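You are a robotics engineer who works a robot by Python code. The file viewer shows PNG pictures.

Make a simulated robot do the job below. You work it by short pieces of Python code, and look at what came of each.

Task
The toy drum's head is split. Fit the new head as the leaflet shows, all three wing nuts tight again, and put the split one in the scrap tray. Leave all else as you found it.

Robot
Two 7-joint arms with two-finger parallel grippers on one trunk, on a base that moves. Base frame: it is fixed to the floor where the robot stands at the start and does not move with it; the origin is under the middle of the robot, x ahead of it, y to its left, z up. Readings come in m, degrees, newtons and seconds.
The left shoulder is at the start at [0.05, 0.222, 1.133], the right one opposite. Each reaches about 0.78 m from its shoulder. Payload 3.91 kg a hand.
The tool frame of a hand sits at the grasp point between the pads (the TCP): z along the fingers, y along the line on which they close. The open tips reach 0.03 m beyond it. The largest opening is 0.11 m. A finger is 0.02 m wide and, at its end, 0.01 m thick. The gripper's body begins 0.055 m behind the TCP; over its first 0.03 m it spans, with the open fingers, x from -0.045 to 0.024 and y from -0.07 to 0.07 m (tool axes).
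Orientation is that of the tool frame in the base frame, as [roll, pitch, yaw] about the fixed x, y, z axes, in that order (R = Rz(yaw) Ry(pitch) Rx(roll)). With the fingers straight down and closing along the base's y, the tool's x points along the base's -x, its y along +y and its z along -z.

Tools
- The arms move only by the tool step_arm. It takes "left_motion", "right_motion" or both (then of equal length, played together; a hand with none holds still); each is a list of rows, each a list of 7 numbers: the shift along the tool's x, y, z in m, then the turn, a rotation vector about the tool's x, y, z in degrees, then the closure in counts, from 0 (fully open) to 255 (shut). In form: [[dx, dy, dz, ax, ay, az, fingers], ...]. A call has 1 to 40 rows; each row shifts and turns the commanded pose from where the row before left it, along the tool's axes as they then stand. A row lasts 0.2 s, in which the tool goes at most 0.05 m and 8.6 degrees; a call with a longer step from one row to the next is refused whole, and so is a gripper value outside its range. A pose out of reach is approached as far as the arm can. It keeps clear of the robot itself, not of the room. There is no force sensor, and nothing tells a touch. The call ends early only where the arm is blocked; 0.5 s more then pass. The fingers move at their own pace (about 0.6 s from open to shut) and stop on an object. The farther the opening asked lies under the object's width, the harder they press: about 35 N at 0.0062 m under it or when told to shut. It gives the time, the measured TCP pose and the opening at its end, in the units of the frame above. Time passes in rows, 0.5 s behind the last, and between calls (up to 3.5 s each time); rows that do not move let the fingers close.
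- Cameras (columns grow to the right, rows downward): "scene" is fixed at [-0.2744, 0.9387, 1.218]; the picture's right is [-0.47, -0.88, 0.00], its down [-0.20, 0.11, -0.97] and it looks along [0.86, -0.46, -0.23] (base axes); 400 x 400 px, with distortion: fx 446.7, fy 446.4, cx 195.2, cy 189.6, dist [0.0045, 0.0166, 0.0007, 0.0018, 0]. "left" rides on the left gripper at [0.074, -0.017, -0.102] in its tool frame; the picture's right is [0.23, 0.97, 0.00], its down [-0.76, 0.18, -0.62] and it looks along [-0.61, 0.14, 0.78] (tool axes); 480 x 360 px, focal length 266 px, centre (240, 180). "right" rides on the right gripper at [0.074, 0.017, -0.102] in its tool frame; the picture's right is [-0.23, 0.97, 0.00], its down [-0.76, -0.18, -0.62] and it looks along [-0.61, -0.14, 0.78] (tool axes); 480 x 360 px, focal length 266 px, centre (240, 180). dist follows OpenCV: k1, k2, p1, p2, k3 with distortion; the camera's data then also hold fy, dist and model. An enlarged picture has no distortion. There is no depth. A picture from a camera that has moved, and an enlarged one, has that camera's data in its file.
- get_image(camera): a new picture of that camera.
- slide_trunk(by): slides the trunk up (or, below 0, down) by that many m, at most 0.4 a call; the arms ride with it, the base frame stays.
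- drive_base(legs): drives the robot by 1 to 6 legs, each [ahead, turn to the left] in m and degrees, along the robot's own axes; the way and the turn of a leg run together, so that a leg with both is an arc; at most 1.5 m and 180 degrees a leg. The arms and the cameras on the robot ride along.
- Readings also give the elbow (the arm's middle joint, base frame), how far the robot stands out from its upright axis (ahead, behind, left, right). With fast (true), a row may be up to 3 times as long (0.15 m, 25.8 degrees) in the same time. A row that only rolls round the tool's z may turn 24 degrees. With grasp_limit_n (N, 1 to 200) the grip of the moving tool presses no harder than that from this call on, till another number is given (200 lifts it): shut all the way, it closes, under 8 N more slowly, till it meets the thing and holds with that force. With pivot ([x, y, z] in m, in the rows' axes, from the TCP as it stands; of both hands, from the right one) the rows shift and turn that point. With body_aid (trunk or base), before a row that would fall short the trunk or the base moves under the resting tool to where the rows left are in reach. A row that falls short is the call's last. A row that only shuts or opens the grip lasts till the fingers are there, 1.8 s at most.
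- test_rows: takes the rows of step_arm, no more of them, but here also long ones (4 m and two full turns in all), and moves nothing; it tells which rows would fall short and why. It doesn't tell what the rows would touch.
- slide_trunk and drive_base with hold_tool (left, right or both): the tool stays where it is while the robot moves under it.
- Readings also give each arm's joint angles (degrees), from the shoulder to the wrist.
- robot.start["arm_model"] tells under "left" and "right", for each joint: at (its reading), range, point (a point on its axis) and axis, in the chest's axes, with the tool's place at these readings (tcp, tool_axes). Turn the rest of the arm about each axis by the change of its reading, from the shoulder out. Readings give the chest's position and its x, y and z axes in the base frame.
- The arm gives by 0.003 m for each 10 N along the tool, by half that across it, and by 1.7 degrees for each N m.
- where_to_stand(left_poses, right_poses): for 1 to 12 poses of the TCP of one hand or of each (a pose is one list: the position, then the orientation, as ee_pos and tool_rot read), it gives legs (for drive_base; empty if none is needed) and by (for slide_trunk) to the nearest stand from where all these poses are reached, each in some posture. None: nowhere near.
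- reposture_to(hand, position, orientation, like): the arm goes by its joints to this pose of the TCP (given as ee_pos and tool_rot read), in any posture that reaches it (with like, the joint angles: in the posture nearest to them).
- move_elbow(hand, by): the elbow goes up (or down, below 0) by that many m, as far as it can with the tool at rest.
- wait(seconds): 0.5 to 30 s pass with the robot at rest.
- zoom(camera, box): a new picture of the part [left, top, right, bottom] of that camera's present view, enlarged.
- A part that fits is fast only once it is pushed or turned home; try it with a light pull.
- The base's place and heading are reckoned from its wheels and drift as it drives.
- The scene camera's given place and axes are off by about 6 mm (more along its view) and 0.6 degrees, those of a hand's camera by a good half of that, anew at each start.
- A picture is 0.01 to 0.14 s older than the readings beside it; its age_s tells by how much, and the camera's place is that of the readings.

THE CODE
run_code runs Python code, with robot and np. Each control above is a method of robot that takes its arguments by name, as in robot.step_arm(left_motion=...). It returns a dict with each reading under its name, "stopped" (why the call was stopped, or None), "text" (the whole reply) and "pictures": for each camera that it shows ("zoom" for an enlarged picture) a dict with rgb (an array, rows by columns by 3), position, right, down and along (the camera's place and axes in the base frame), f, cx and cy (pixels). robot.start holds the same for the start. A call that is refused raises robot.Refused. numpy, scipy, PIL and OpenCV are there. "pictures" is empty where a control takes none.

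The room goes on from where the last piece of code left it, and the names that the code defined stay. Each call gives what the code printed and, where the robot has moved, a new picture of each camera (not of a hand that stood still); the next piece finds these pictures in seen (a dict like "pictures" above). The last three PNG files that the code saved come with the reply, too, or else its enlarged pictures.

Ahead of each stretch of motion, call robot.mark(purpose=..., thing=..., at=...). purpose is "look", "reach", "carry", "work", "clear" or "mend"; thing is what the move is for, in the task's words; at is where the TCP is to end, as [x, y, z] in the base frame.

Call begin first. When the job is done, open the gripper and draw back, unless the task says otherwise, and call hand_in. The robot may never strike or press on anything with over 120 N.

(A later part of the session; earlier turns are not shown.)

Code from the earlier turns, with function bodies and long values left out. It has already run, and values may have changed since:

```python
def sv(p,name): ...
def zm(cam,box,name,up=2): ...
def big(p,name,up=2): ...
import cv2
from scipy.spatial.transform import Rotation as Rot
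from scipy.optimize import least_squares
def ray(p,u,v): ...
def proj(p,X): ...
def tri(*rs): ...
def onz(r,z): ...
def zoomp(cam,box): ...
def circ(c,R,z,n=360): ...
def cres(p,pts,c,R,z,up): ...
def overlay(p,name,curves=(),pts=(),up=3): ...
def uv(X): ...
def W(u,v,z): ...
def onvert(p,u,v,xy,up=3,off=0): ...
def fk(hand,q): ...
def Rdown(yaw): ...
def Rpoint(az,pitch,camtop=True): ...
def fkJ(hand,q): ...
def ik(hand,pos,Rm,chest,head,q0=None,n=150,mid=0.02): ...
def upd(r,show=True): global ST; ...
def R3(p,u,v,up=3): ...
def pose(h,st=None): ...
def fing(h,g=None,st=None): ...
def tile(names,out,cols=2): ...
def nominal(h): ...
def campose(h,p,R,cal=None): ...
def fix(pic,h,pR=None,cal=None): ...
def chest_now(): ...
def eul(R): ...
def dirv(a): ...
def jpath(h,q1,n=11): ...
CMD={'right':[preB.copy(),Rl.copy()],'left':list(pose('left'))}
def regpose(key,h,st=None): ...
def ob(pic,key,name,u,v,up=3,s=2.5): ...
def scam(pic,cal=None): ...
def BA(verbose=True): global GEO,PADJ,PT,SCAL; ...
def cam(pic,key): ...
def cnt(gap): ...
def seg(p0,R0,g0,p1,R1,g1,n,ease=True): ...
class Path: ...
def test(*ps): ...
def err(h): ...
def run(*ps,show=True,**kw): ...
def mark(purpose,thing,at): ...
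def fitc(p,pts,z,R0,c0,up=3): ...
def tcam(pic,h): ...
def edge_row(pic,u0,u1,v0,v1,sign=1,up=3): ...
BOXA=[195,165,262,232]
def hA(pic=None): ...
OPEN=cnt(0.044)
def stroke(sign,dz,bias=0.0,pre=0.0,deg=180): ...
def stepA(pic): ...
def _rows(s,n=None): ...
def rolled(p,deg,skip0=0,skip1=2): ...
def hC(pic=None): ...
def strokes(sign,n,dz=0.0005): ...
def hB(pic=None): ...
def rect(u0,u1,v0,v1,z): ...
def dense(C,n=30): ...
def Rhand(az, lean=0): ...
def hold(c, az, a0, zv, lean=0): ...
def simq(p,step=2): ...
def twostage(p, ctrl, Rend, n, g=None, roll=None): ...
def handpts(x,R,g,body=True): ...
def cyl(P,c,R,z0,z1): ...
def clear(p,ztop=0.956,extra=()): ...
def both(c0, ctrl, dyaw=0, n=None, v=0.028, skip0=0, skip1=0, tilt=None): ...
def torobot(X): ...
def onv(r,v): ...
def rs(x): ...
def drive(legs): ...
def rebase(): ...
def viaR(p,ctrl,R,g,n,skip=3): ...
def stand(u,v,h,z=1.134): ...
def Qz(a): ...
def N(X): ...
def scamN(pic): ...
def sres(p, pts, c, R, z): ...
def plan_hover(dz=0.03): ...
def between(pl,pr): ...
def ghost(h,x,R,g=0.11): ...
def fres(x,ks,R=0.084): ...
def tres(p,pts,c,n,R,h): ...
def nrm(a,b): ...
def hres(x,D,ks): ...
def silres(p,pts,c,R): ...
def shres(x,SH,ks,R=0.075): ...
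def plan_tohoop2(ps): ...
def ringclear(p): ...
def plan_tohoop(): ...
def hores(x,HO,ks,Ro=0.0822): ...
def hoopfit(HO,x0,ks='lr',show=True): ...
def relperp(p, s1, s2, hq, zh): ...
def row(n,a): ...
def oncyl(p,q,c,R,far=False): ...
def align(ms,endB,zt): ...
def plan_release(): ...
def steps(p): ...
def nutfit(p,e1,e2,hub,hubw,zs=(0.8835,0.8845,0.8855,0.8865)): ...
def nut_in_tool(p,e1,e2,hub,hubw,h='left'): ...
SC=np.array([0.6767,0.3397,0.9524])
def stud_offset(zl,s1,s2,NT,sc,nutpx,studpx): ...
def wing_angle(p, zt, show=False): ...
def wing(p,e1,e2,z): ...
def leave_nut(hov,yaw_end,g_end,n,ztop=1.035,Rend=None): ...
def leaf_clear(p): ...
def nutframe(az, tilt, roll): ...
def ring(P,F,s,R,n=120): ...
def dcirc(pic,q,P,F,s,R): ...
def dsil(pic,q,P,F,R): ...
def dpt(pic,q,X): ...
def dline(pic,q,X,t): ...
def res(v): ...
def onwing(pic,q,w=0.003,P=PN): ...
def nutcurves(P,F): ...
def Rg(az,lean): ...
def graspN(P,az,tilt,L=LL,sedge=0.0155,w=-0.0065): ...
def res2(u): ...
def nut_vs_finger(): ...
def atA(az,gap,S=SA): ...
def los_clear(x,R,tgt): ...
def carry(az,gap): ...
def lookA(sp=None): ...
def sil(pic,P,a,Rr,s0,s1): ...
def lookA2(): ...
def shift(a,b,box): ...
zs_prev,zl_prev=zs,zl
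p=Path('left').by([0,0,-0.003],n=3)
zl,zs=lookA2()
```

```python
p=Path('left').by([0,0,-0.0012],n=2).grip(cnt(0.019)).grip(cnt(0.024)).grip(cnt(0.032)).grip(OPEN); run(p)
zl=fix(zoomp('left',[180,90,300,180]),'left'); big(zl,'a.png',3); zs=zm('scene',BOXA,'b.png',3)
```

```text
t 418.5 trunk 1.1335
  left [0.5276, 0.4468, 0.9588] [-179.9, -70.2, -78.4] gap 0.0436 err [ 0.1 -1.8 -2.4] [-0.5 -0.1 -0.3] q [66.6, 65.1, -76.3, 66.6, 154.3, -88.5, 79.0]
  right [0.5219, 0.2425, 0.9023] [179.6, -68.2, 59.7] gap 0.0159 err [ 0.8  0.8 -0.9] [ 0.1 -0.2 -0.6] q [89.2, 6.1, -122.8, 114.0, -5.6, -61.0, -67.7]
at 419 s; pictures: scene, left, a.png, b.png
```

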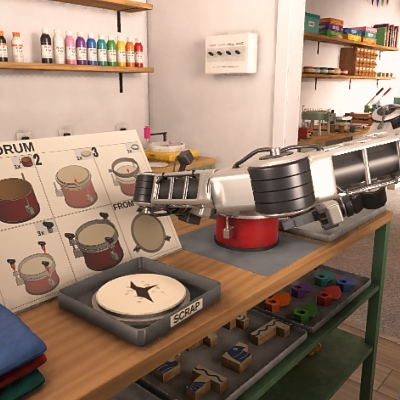

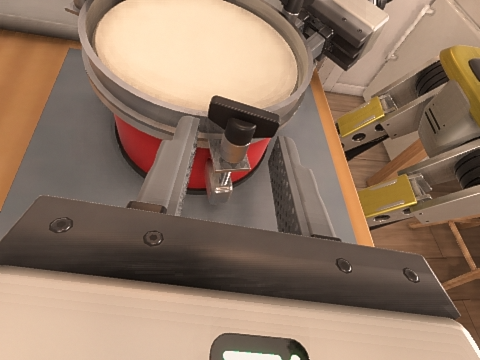

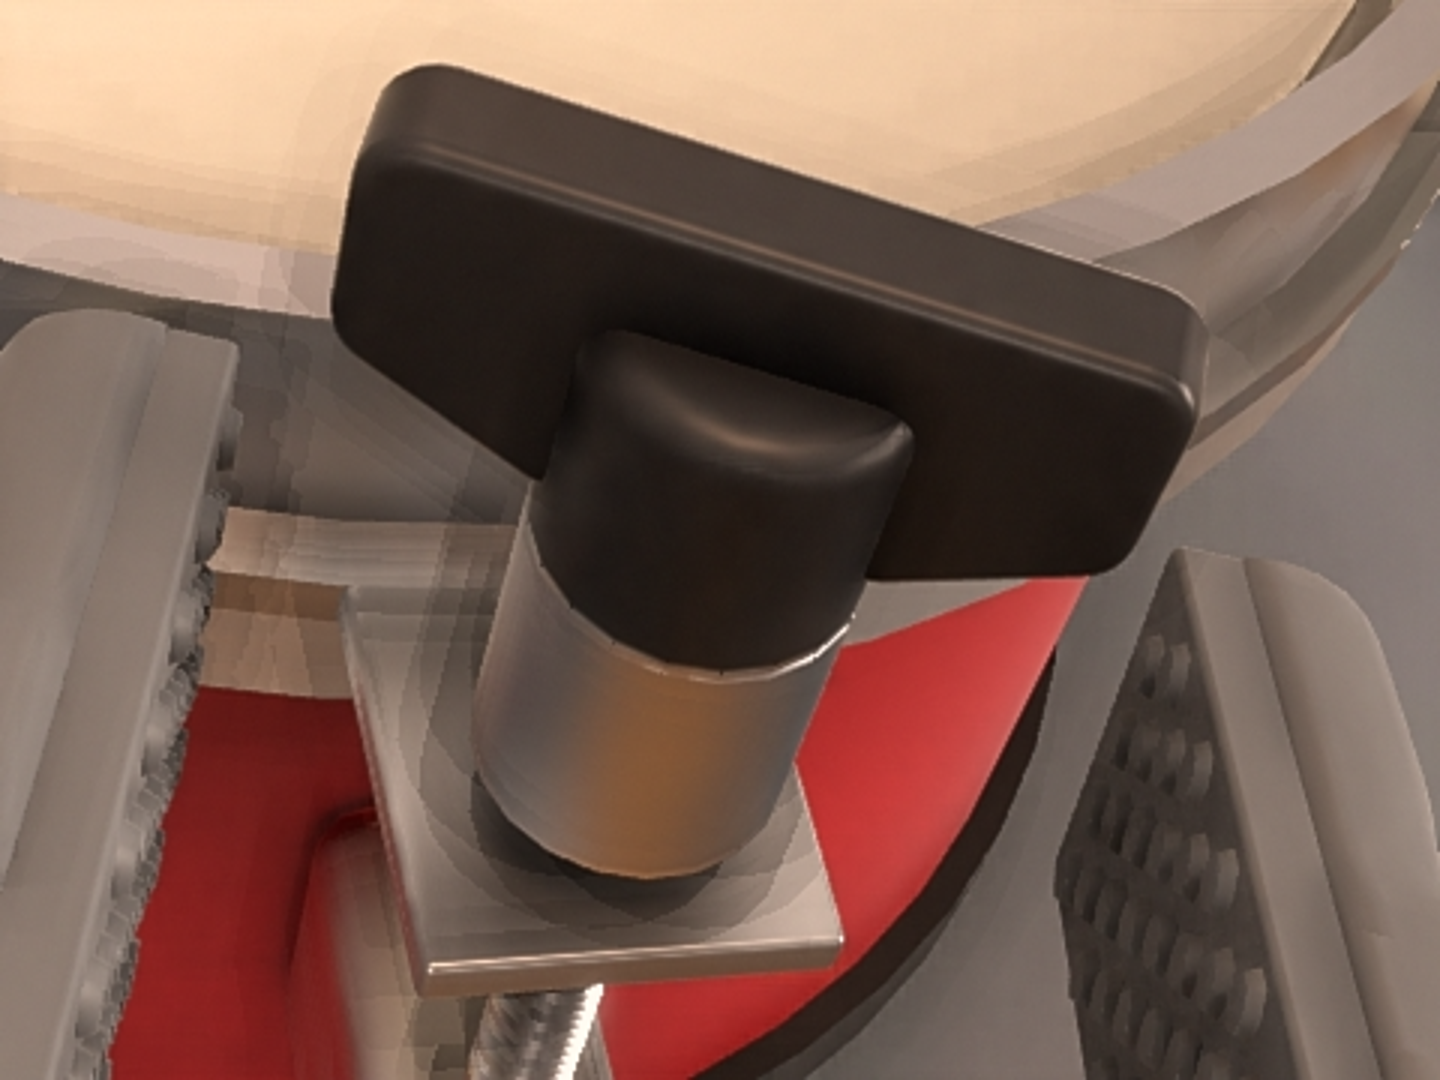

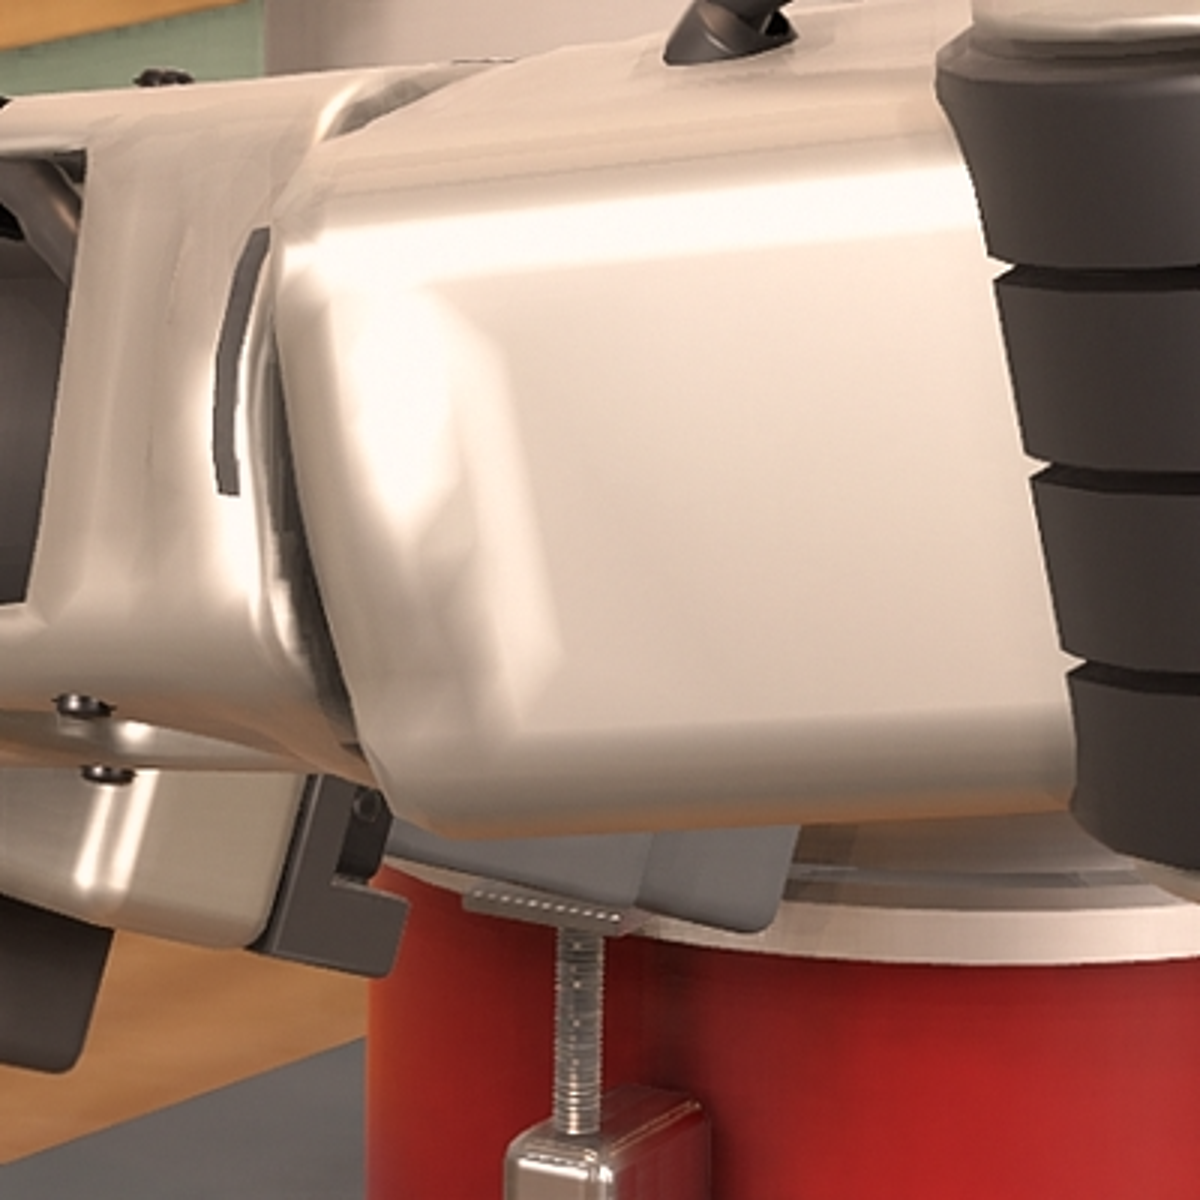

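```python
a=onz(R3(zl,430,150),0.9785); b=onz(R3(zl,1140,372),0.9785); wA=np.degrees(np.arctan2(*(a-b)[1::-1])); print('wing',wA)
c=onz(R3(zl,775,225),0.9785); print('top centre',c.round(4))
SAm=np.array([0.5325,0.4222]); yawA=wA%180+180; hovA=np.r_[SAm,1.021]; print(yawA)
p=Path('left'); p.by(-0.022*p.R[:,2]+[0,0,0.003],n=2); k=len(p.pts); R0=p.R; Re=Rdown(yawA); n=15
f=lambda a: Rot.from_matrix((R0@Qz(a[0])).T@Re).as_rotvec()[2]
roll=least_squares(f,[85.]).x[0]; print('roll',roll)
twostage(p,[p.p+[-0.004,0.018,0.03],np.r_[SAm+[-0.004,0.02],1.035],hovA+[0,0,0.012],hovA],Re,n,roll=roll)
print(steps(p)); print(clear(p,0.957,[(SAm,0.019,0.94,0.979),(SC,0.019,0.94,0.975)])); print(leaf_clear(p)); simq(p,3); r=test(p)
```

```text
wing 5.059594747816099
top centre [0.5341 0.4236 0.9785]
185.0595947478161
roll 96.94040525218233
[(12, np.float64(0.0)), (12, np.float64(0.0)), (4, np.float64(8.0)), (5, np.float64(8.0)), (6, np.float64(8.0)), (6, np.float64(8.0)), (7, np.float64(8.0)), (7, np.float64(8.0)), (8, np.float64(8.0)), (8, np.float64(8.0)), (8, np.float64(8.0)), (7, np.float64(8.0)), (7, np.float64(8.0)), (6, np.float64(8.0)), (6, np.float64(8.0)), (5, np.float64(8.0)), (4, np.float64(8.0))]
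[3, 7, 8, 7, 6, 8, 10, 12, 15, 17, 15, 14, 14, 15, 15, 13, 12]
[47, 48, 53, 59, 67, 76, 86, 96, 106, 120, 134, 141, 140, 144, 143, 140, 136]
0 [ 63.  65. -70.  65. 151. -91.  81.] 0.0 tip [0.531 0.431 0.956] r 0.104 cam [0.51  0.531 1.084] elb [0.221 0.533 1.076]
3 [ 60.  65. -56.  67. 137. -94.  76.] 0.0 tip [0.528 0.446 0.965] r 0.119 cam [0.493 0.521 1.106] elb [0.217 0.533 1.072]
6 [ 63.  66. -51.  75. 123. -96.  66.] 0.0 tip [0.527 0.449 0.977] r 0.121 cam [0.472 0.49  1.126] elb [0.218 0.535 1.082]
9 [ 70.  65. -53.  83. 111. -98.  57.] 0.0 tip [0.529 0.441 0.99 ] r 0.113 cam [0.457 0.457 1.137] elb [0.228 0.535 1.095]
12 [  78.   62.  -60.   91.  102. -102.   47.] 0.0 tip [0.531 0.429 0.998] r 0.102 cam [0.449 0.43  1.14 ] elb [0.246 0.532 1.111]
15 [  86.   58.  -70.   96.   94. -105.   35.] 0.0 tip [0.533 0.421 0.995] r 0.094 cam [0.447 0.415 1.134] elb [0.267 0.525 1.129]
16 [  88.   57.  -73.   97.   91. -105.   30.] 0.0 tip [0.532 0.422 0.991] r 0.095 cam [0.448 0.415 1.131] elb [0.273 0.523 1.134]
17 rows: every row is in reach
at 419 s; pictures: scene
```

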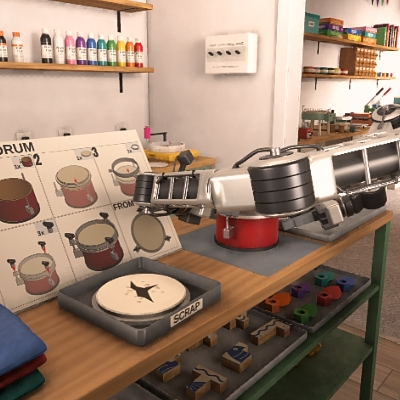

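```python
gripA=np.r_[SAm,0.9955]
mark('reach','wing nut on stud A',gripA); run(p)
zl=fix(zoomp('left',[185,65,305,155]),'left'); overlay(zl,'a.png',[circ(SAm,0.0078,0.9435),circ(SAm,0.0078,0.9587)]); zs=zm('scene',BOXA,'b.png',3); print('hA',hA(zs))
```

```text
t 422.4 trunk 1.1344
  left [0.5329, 0.4211, 1.0208] [-179.9, 0.0, -175.3] gap 0.0436 err [ 0.4 -1.1 -0.2] [-0.1 -0.  -0.4] q [90.3, 57.1, -76.1, 97.3, 92.2, -103.8, 30.1]
  right [0.5219, 0.2425, 0.9023] [179.5, -68.2, 59.7] gap 0.0159 err [ 0.8  0.8 -0.9] [ 0.1 -0.3 -0.7] q [89.1, 6.0, -122.8, 113.9, -5.7, -61.0, -67.7]
hA (np.float64(4.76), np.float64(-1.66))
at 422 s; pictures: scene, left, a.png, b.png
```

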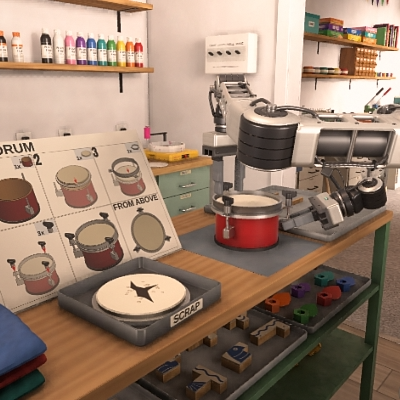

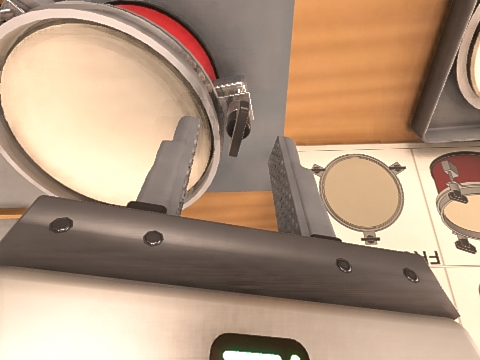

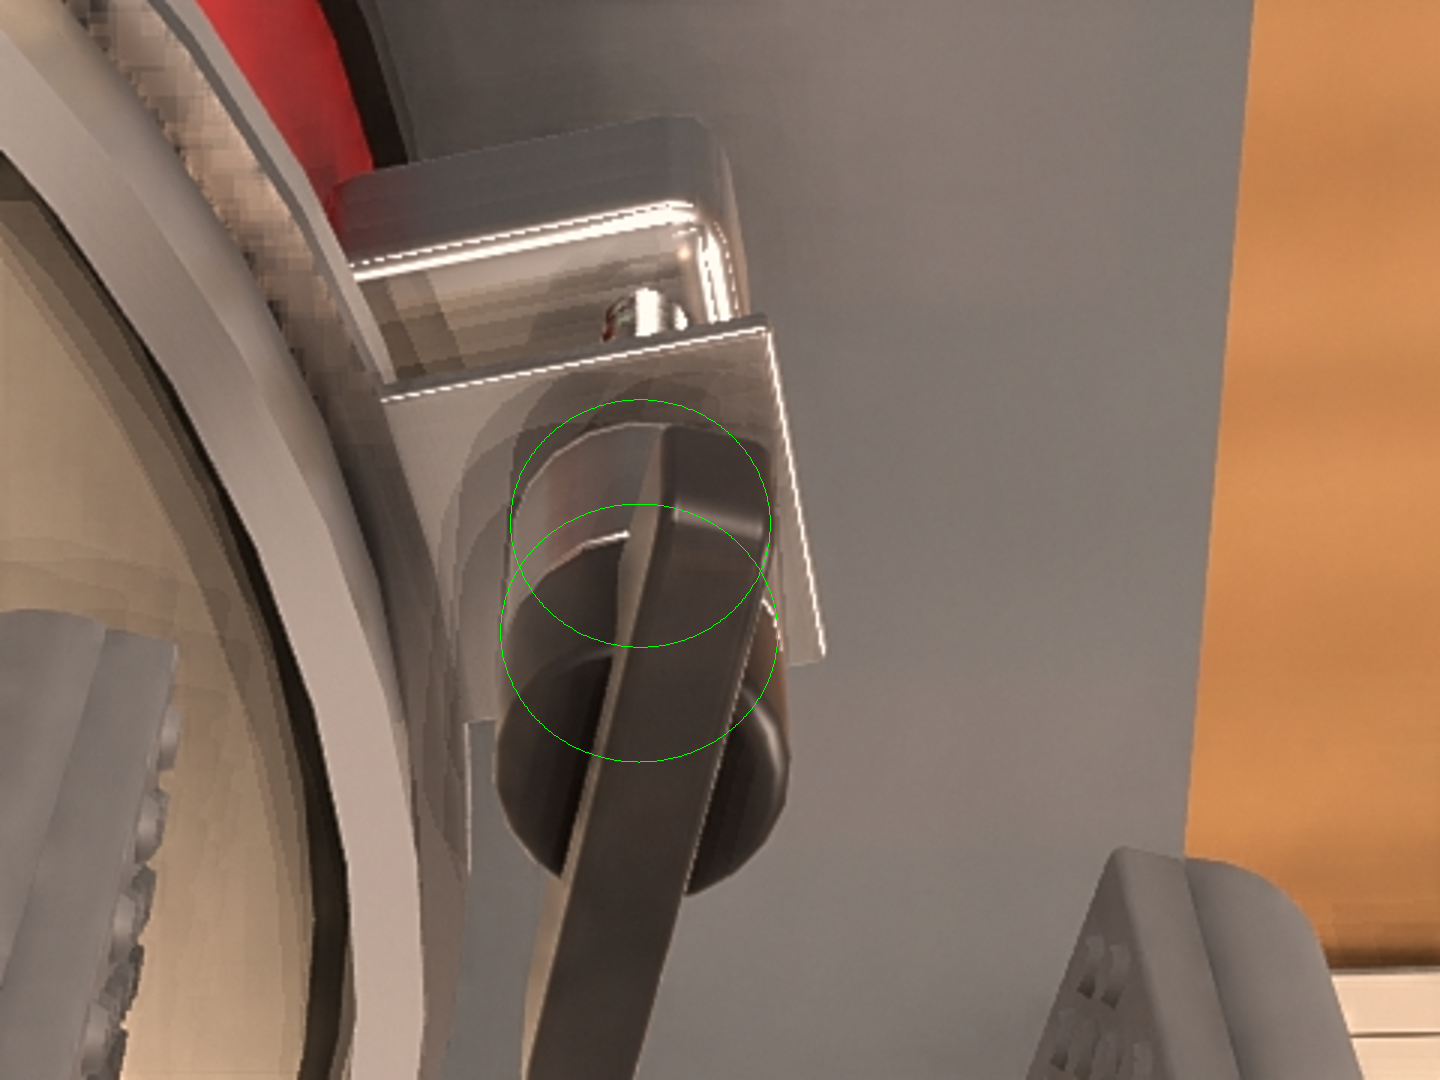

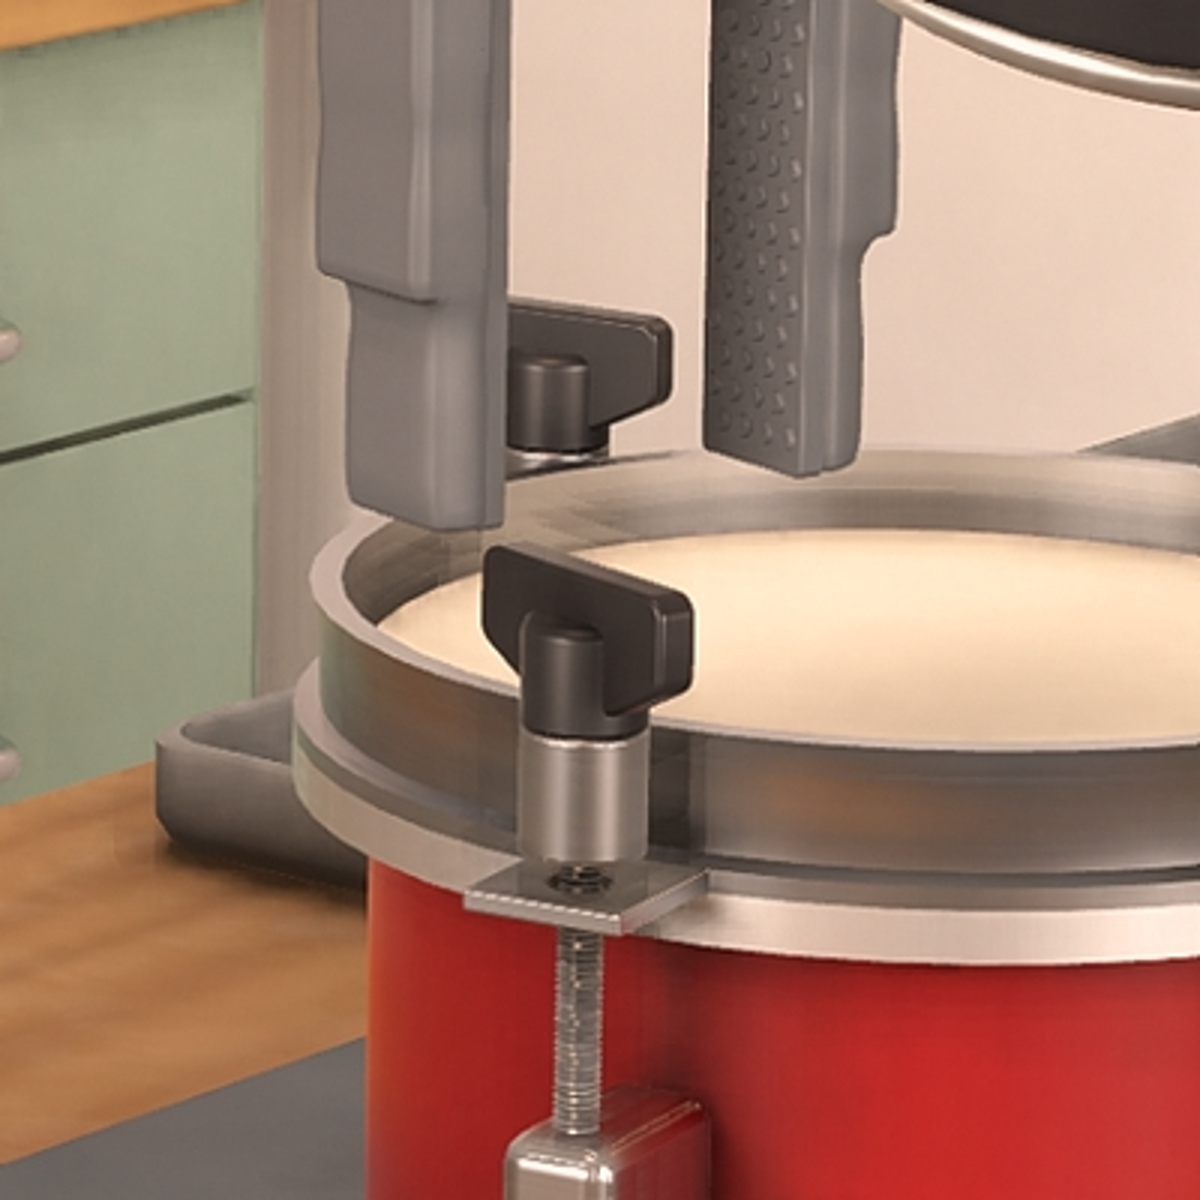

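```python
p=Path('left').by([0.0008,0.0012,-0.025],n=3,g=cnt(0.032)); run(p)
zl=fix(zoomp('left',[185,95,305,185]),'left'); x,R=pose('left'); overlay(zl,'a.png',[circ(x,0.0078,0.9443+0.0286),circ(x,0.0078,0.9443+0.0152),circ(x,0.0078,0.9443)]); zs=zm('scene',BOXA,'b.png',3); print('hA',hA(zs))
```

```text
t 423.4 trunk 1.1344
  left [0.5332, 0.4214, 0.9953] [-179.9, -0.1, -175.2] gap 0.0316 err [-0.1 -2.  -0.7] [-0.1  0.1 -0.3] q [87.4, 57.6, -76.9, 97.9, 90.3, -101.0, 30.0]
  right [0.5219, 0.2425, 0.9023] [179.5, -68.2, 59.7] gap 0.0159 err [ 0.8  0.8 -0.9] [ 0.1 -0.3 -0.7] q [89.1, 6.0, -122.8, 113.9, -5.7, -61.0, -67.7]
hA (np.float64(4.76), np.float64(-1.65))
at 423 s; pictures: scene, left, a.png, b.png
```

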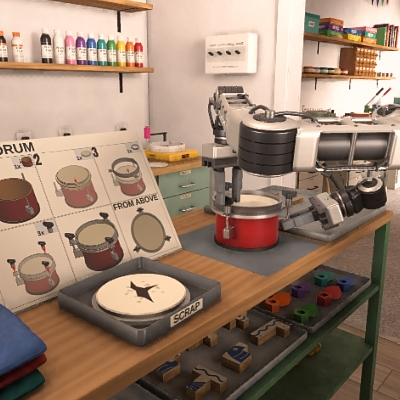

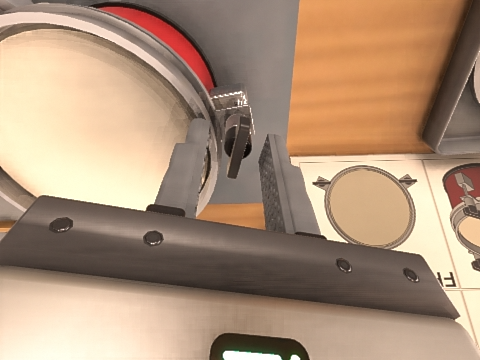

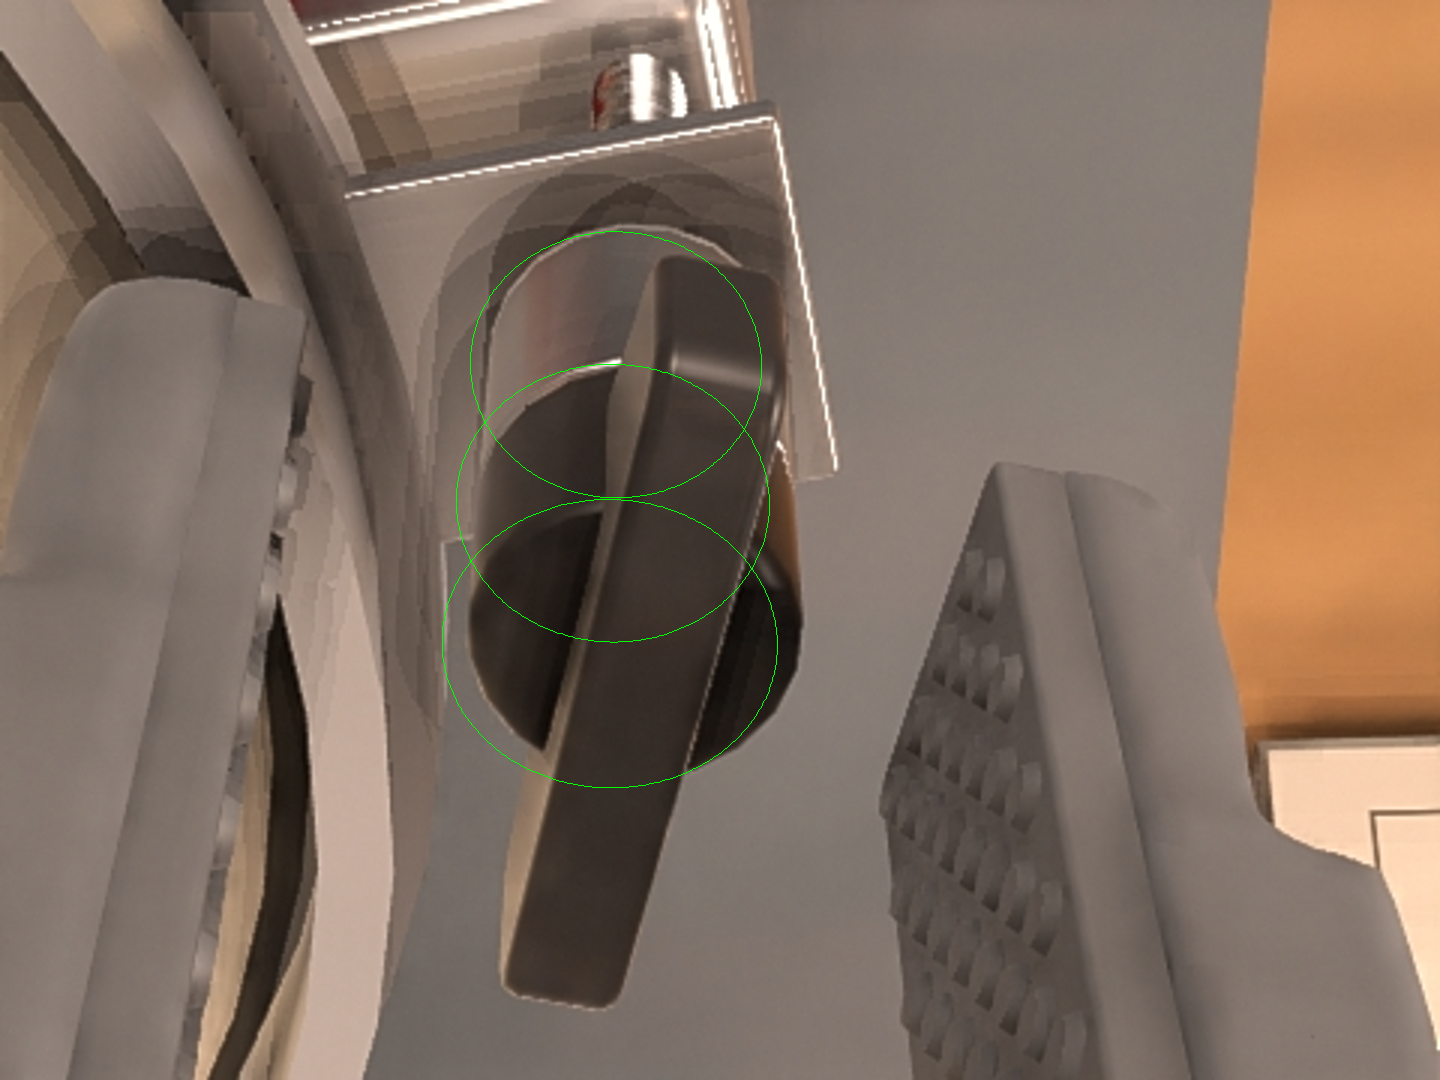

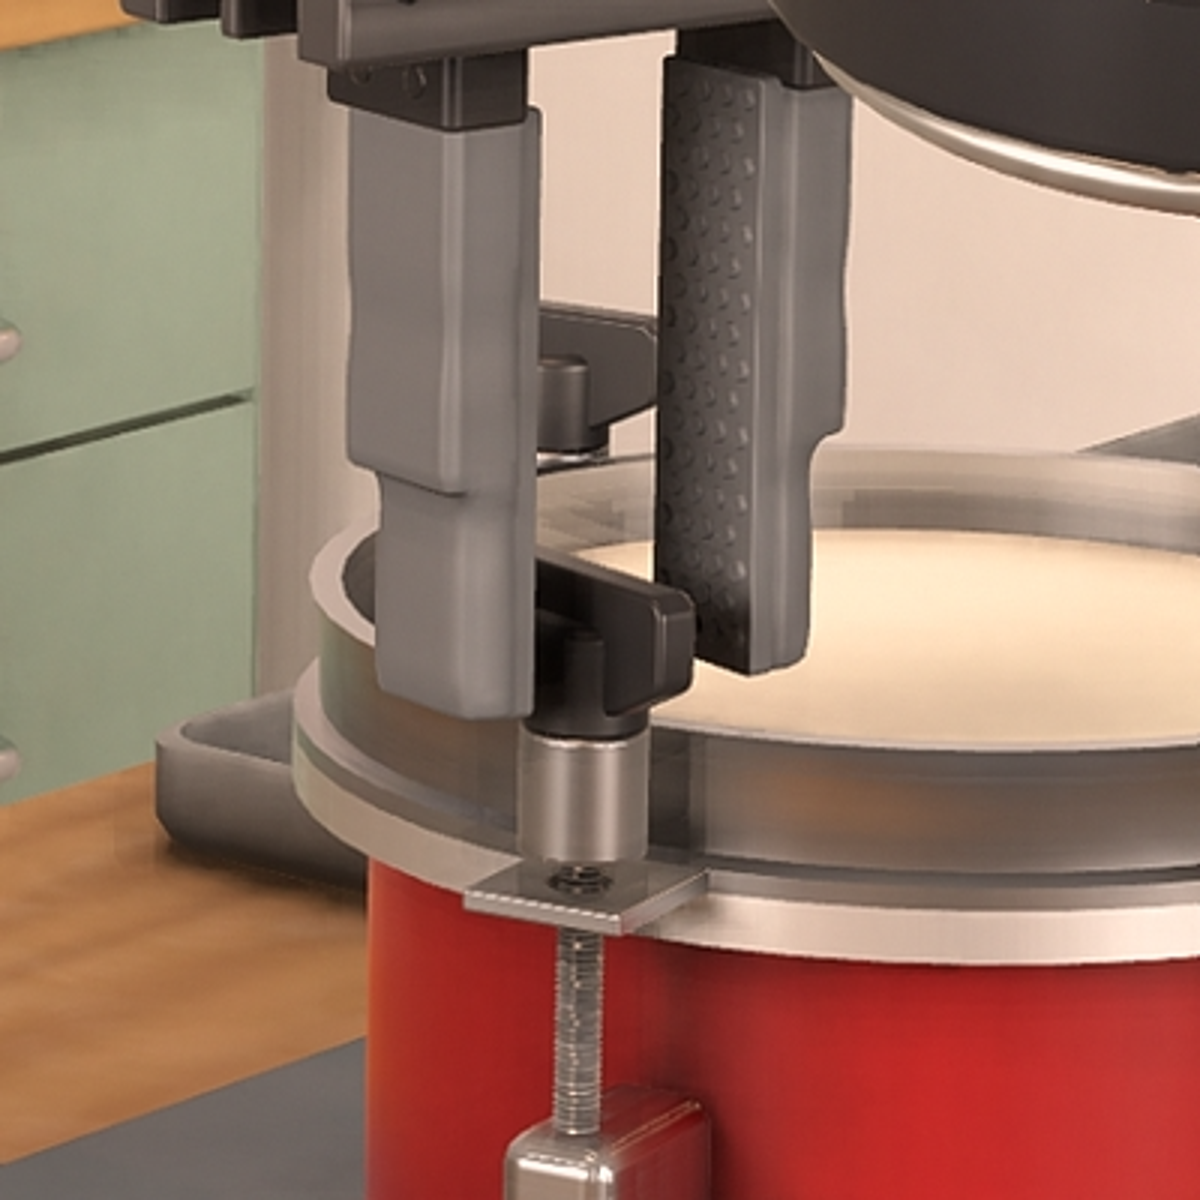

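```python
p=Path('left').by([-0.0002,0.0012,0],n=1).grip(255); run(p,grasp_limit_n=6)
def lookT(h=0.0048):
    zl=fix(zoomp('left',[185,95,305,185]),'left'); x,R=pose('left'); overlay(zl,'a.png',[circ(x,0.0078,0.9395+h+0.0152),circ(x,0.0078,0.9395+h)]); zs=zm('scene',BOXA,'b.png',3); print('hA',hA(zs)); return zl,zs
zl,zs=lookT()
```

```text
t 425.3 trunk 1.1344
  left [0.532, 0.4235, 0.9958] [-179.7, 0.2, -175.1] gap 0.0146 err [-1.1 -1.1 -0.2] [-0.3 -0.2 -0.2] q [87.3, 57.8, -76.8, 98.0, 90.2, -100.6, 29.8]
  right [0.5219, 0.2425, 0.9023] [179.5, -68.2, 59.7] gap 0.0159 err [ 0.8  0.8 -0.9] [ 0.1 -0.3 -0.7] q [89.1, 6.0, -122.8, 113.9, -5.7, -61.0, -67.7]
hA (np.float64(4.78), np.float64(-1.64))
at 425 s; pictures: scene, left, a.png, b.png
```

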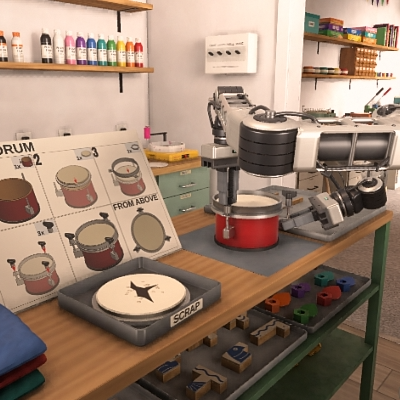

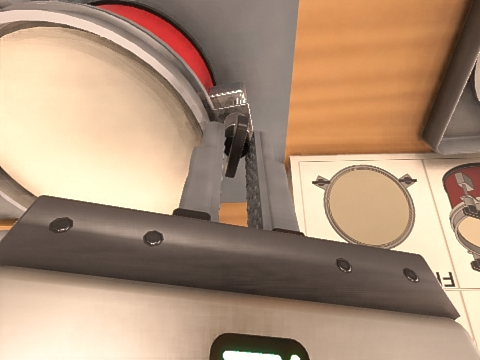

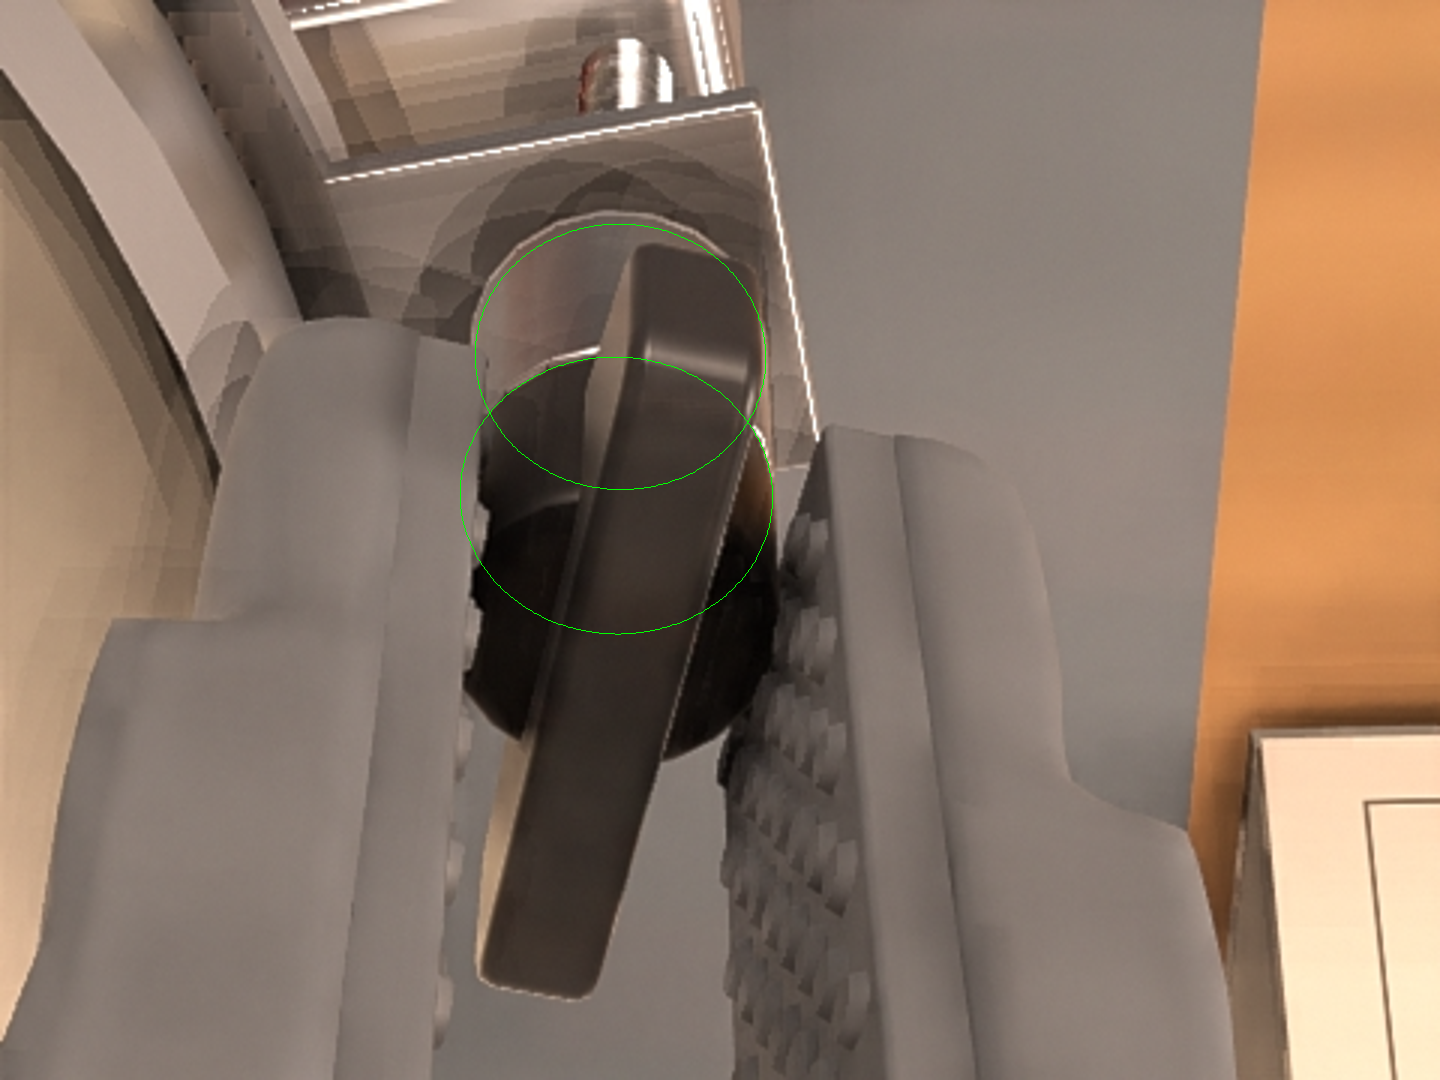

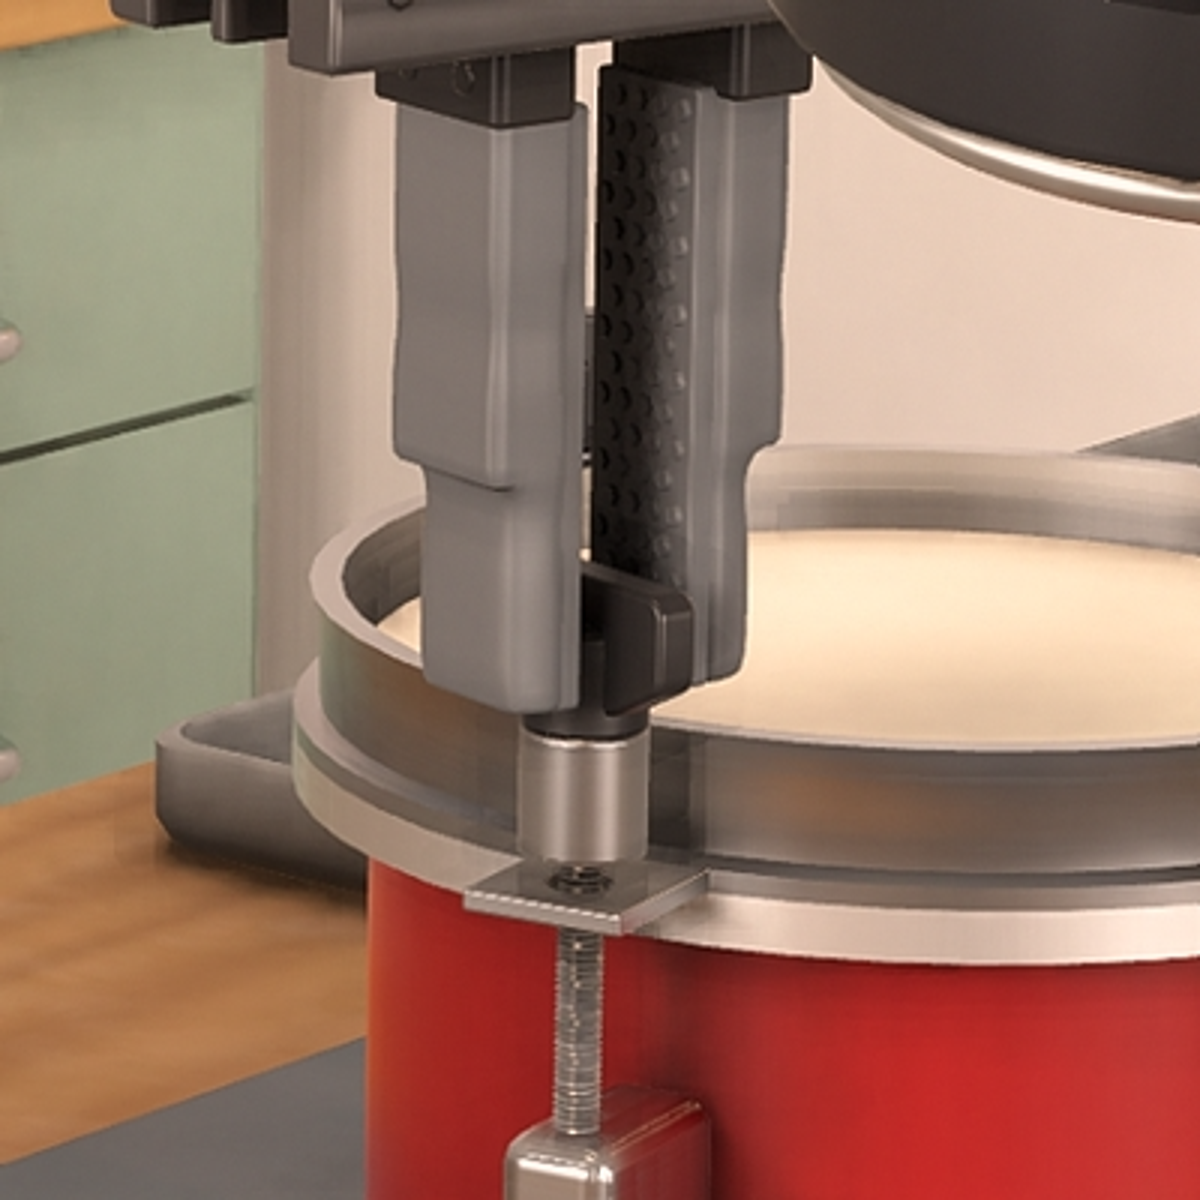

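```python
mark('work','wing nut on stud A',CMD['left'][0]-[0,0,0.004])
p=Path('left').by([0,0,-0.002],n=2); run(p,grasp_limit_n=20); zl,zs=lookT()
```

```text
t 425.9 trunk 1.1345
  left [0.532, 0.4235, 0.9958] [-179.7, 0.3, -175.1] gap 0.0145 err [-1.1 -1.1  1.8] [-0.3 -0.3 -0.2] q [87.2, 57.8, -76.8, 97.9, 90.2, -100.6, 29.8]
  right [0.5219, 0.2425, 0.9023] [179.5, -68.2, 59.7] gap 0.0159 err [ 0.8  0.8 -0.9] [ 0.1 -0.3 -0.7] q [89.0, 6.0, -122.8, 113.8, -5.7, -60.9, -67.7]
hA (np.float64(4.77), np.float64(-1.64))
at 426 s; pictures: scene, a.png, b.png
```

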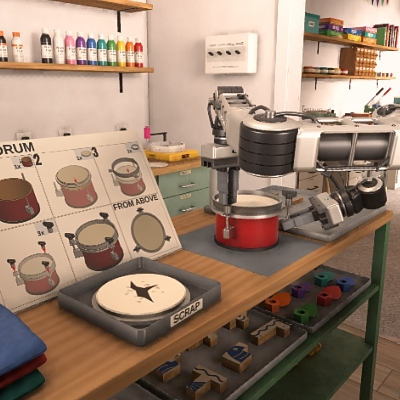

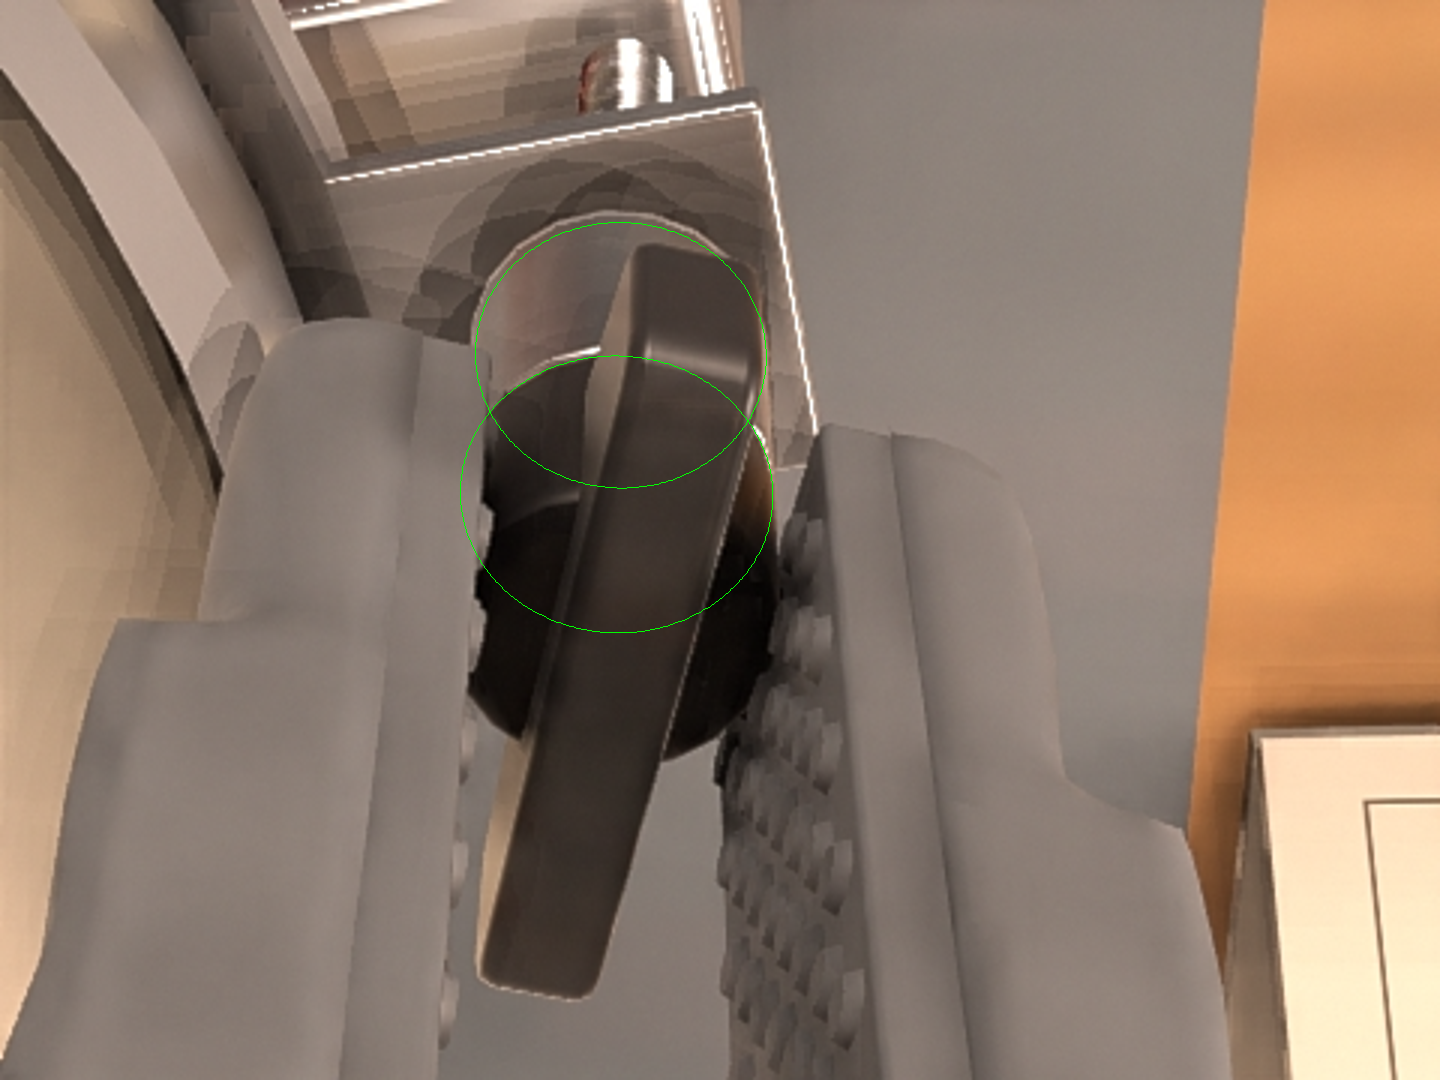

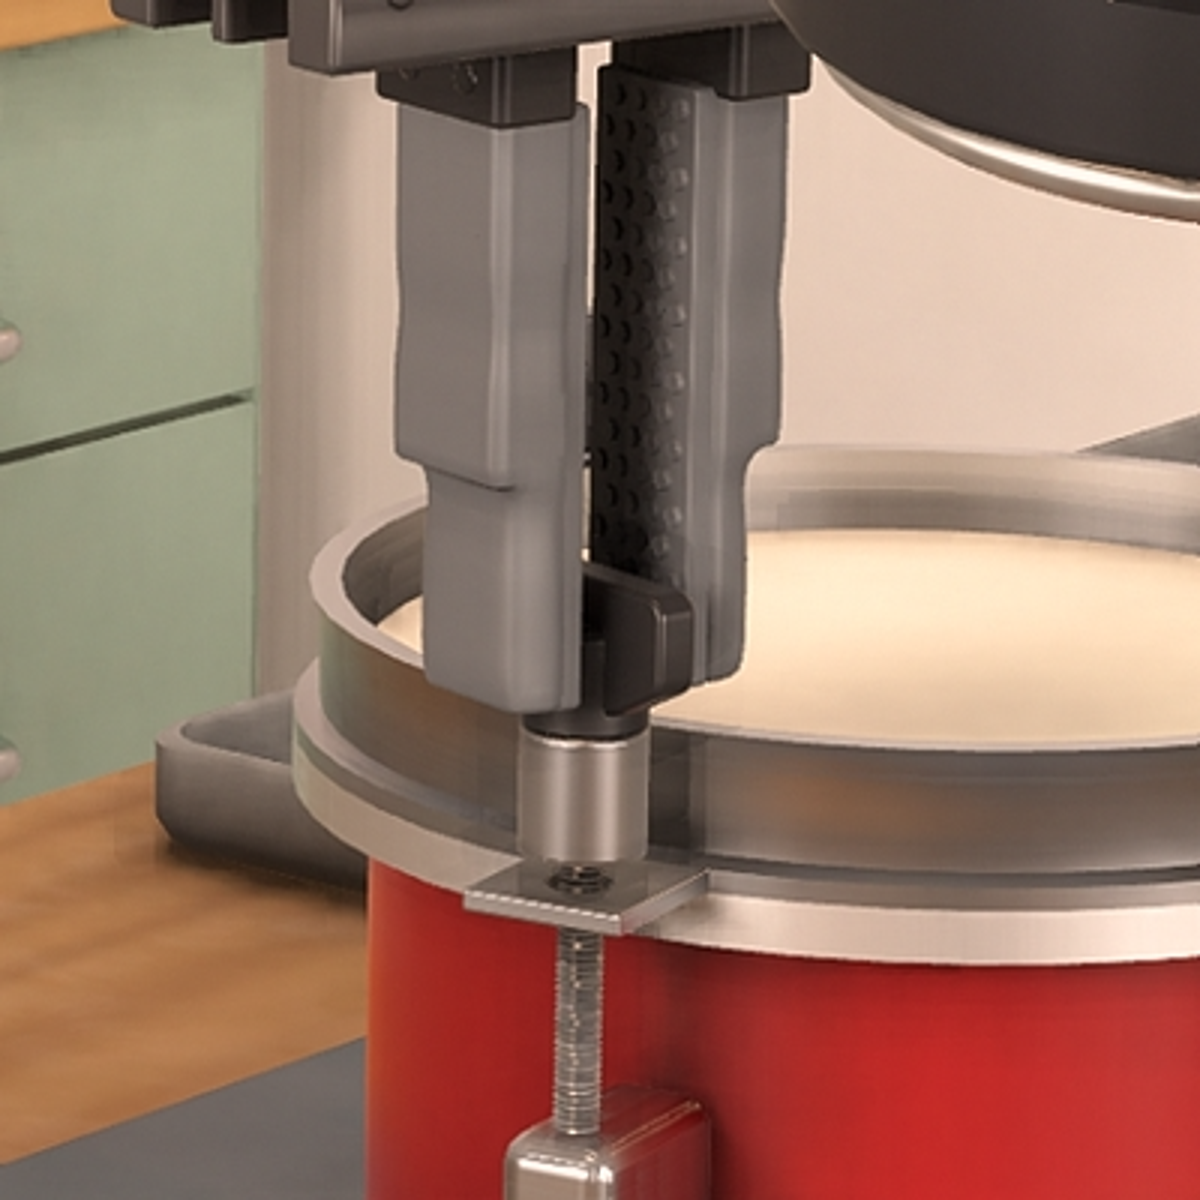

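```python
p=Path('left').twist(-180,-0.0005).grip(255); run(p,grasp_limit_n=200); zl,zs=lookT(0.0043)
```

```text
t 427.9 trunk 1.1355
  left [0.5333, 0.423, 0.9952] [179.7, 0.2, 5.0] gap 0.0133 err [ 0.2 -1.6  1.7] [-0.3  0.2 -0.1] q [86.3, 57.7, -75.9, 97.9, 89.9, -101.0, -150.1]
  right [0.5218, 0.2425, 0.9023] [179.5, -68.2, 59.7] gap 0.0159 err [ 0.7  0.8 -0.9] [ 0.1 -0.3 -0.7] q [88.9, 6.0, -122.9, 113.6, -5.9, -60.9, -67.6]
hA (np.float64(4.33), np.float64(-1.64))
at 428 s; pictures: scene, left, a.png, b.png
```

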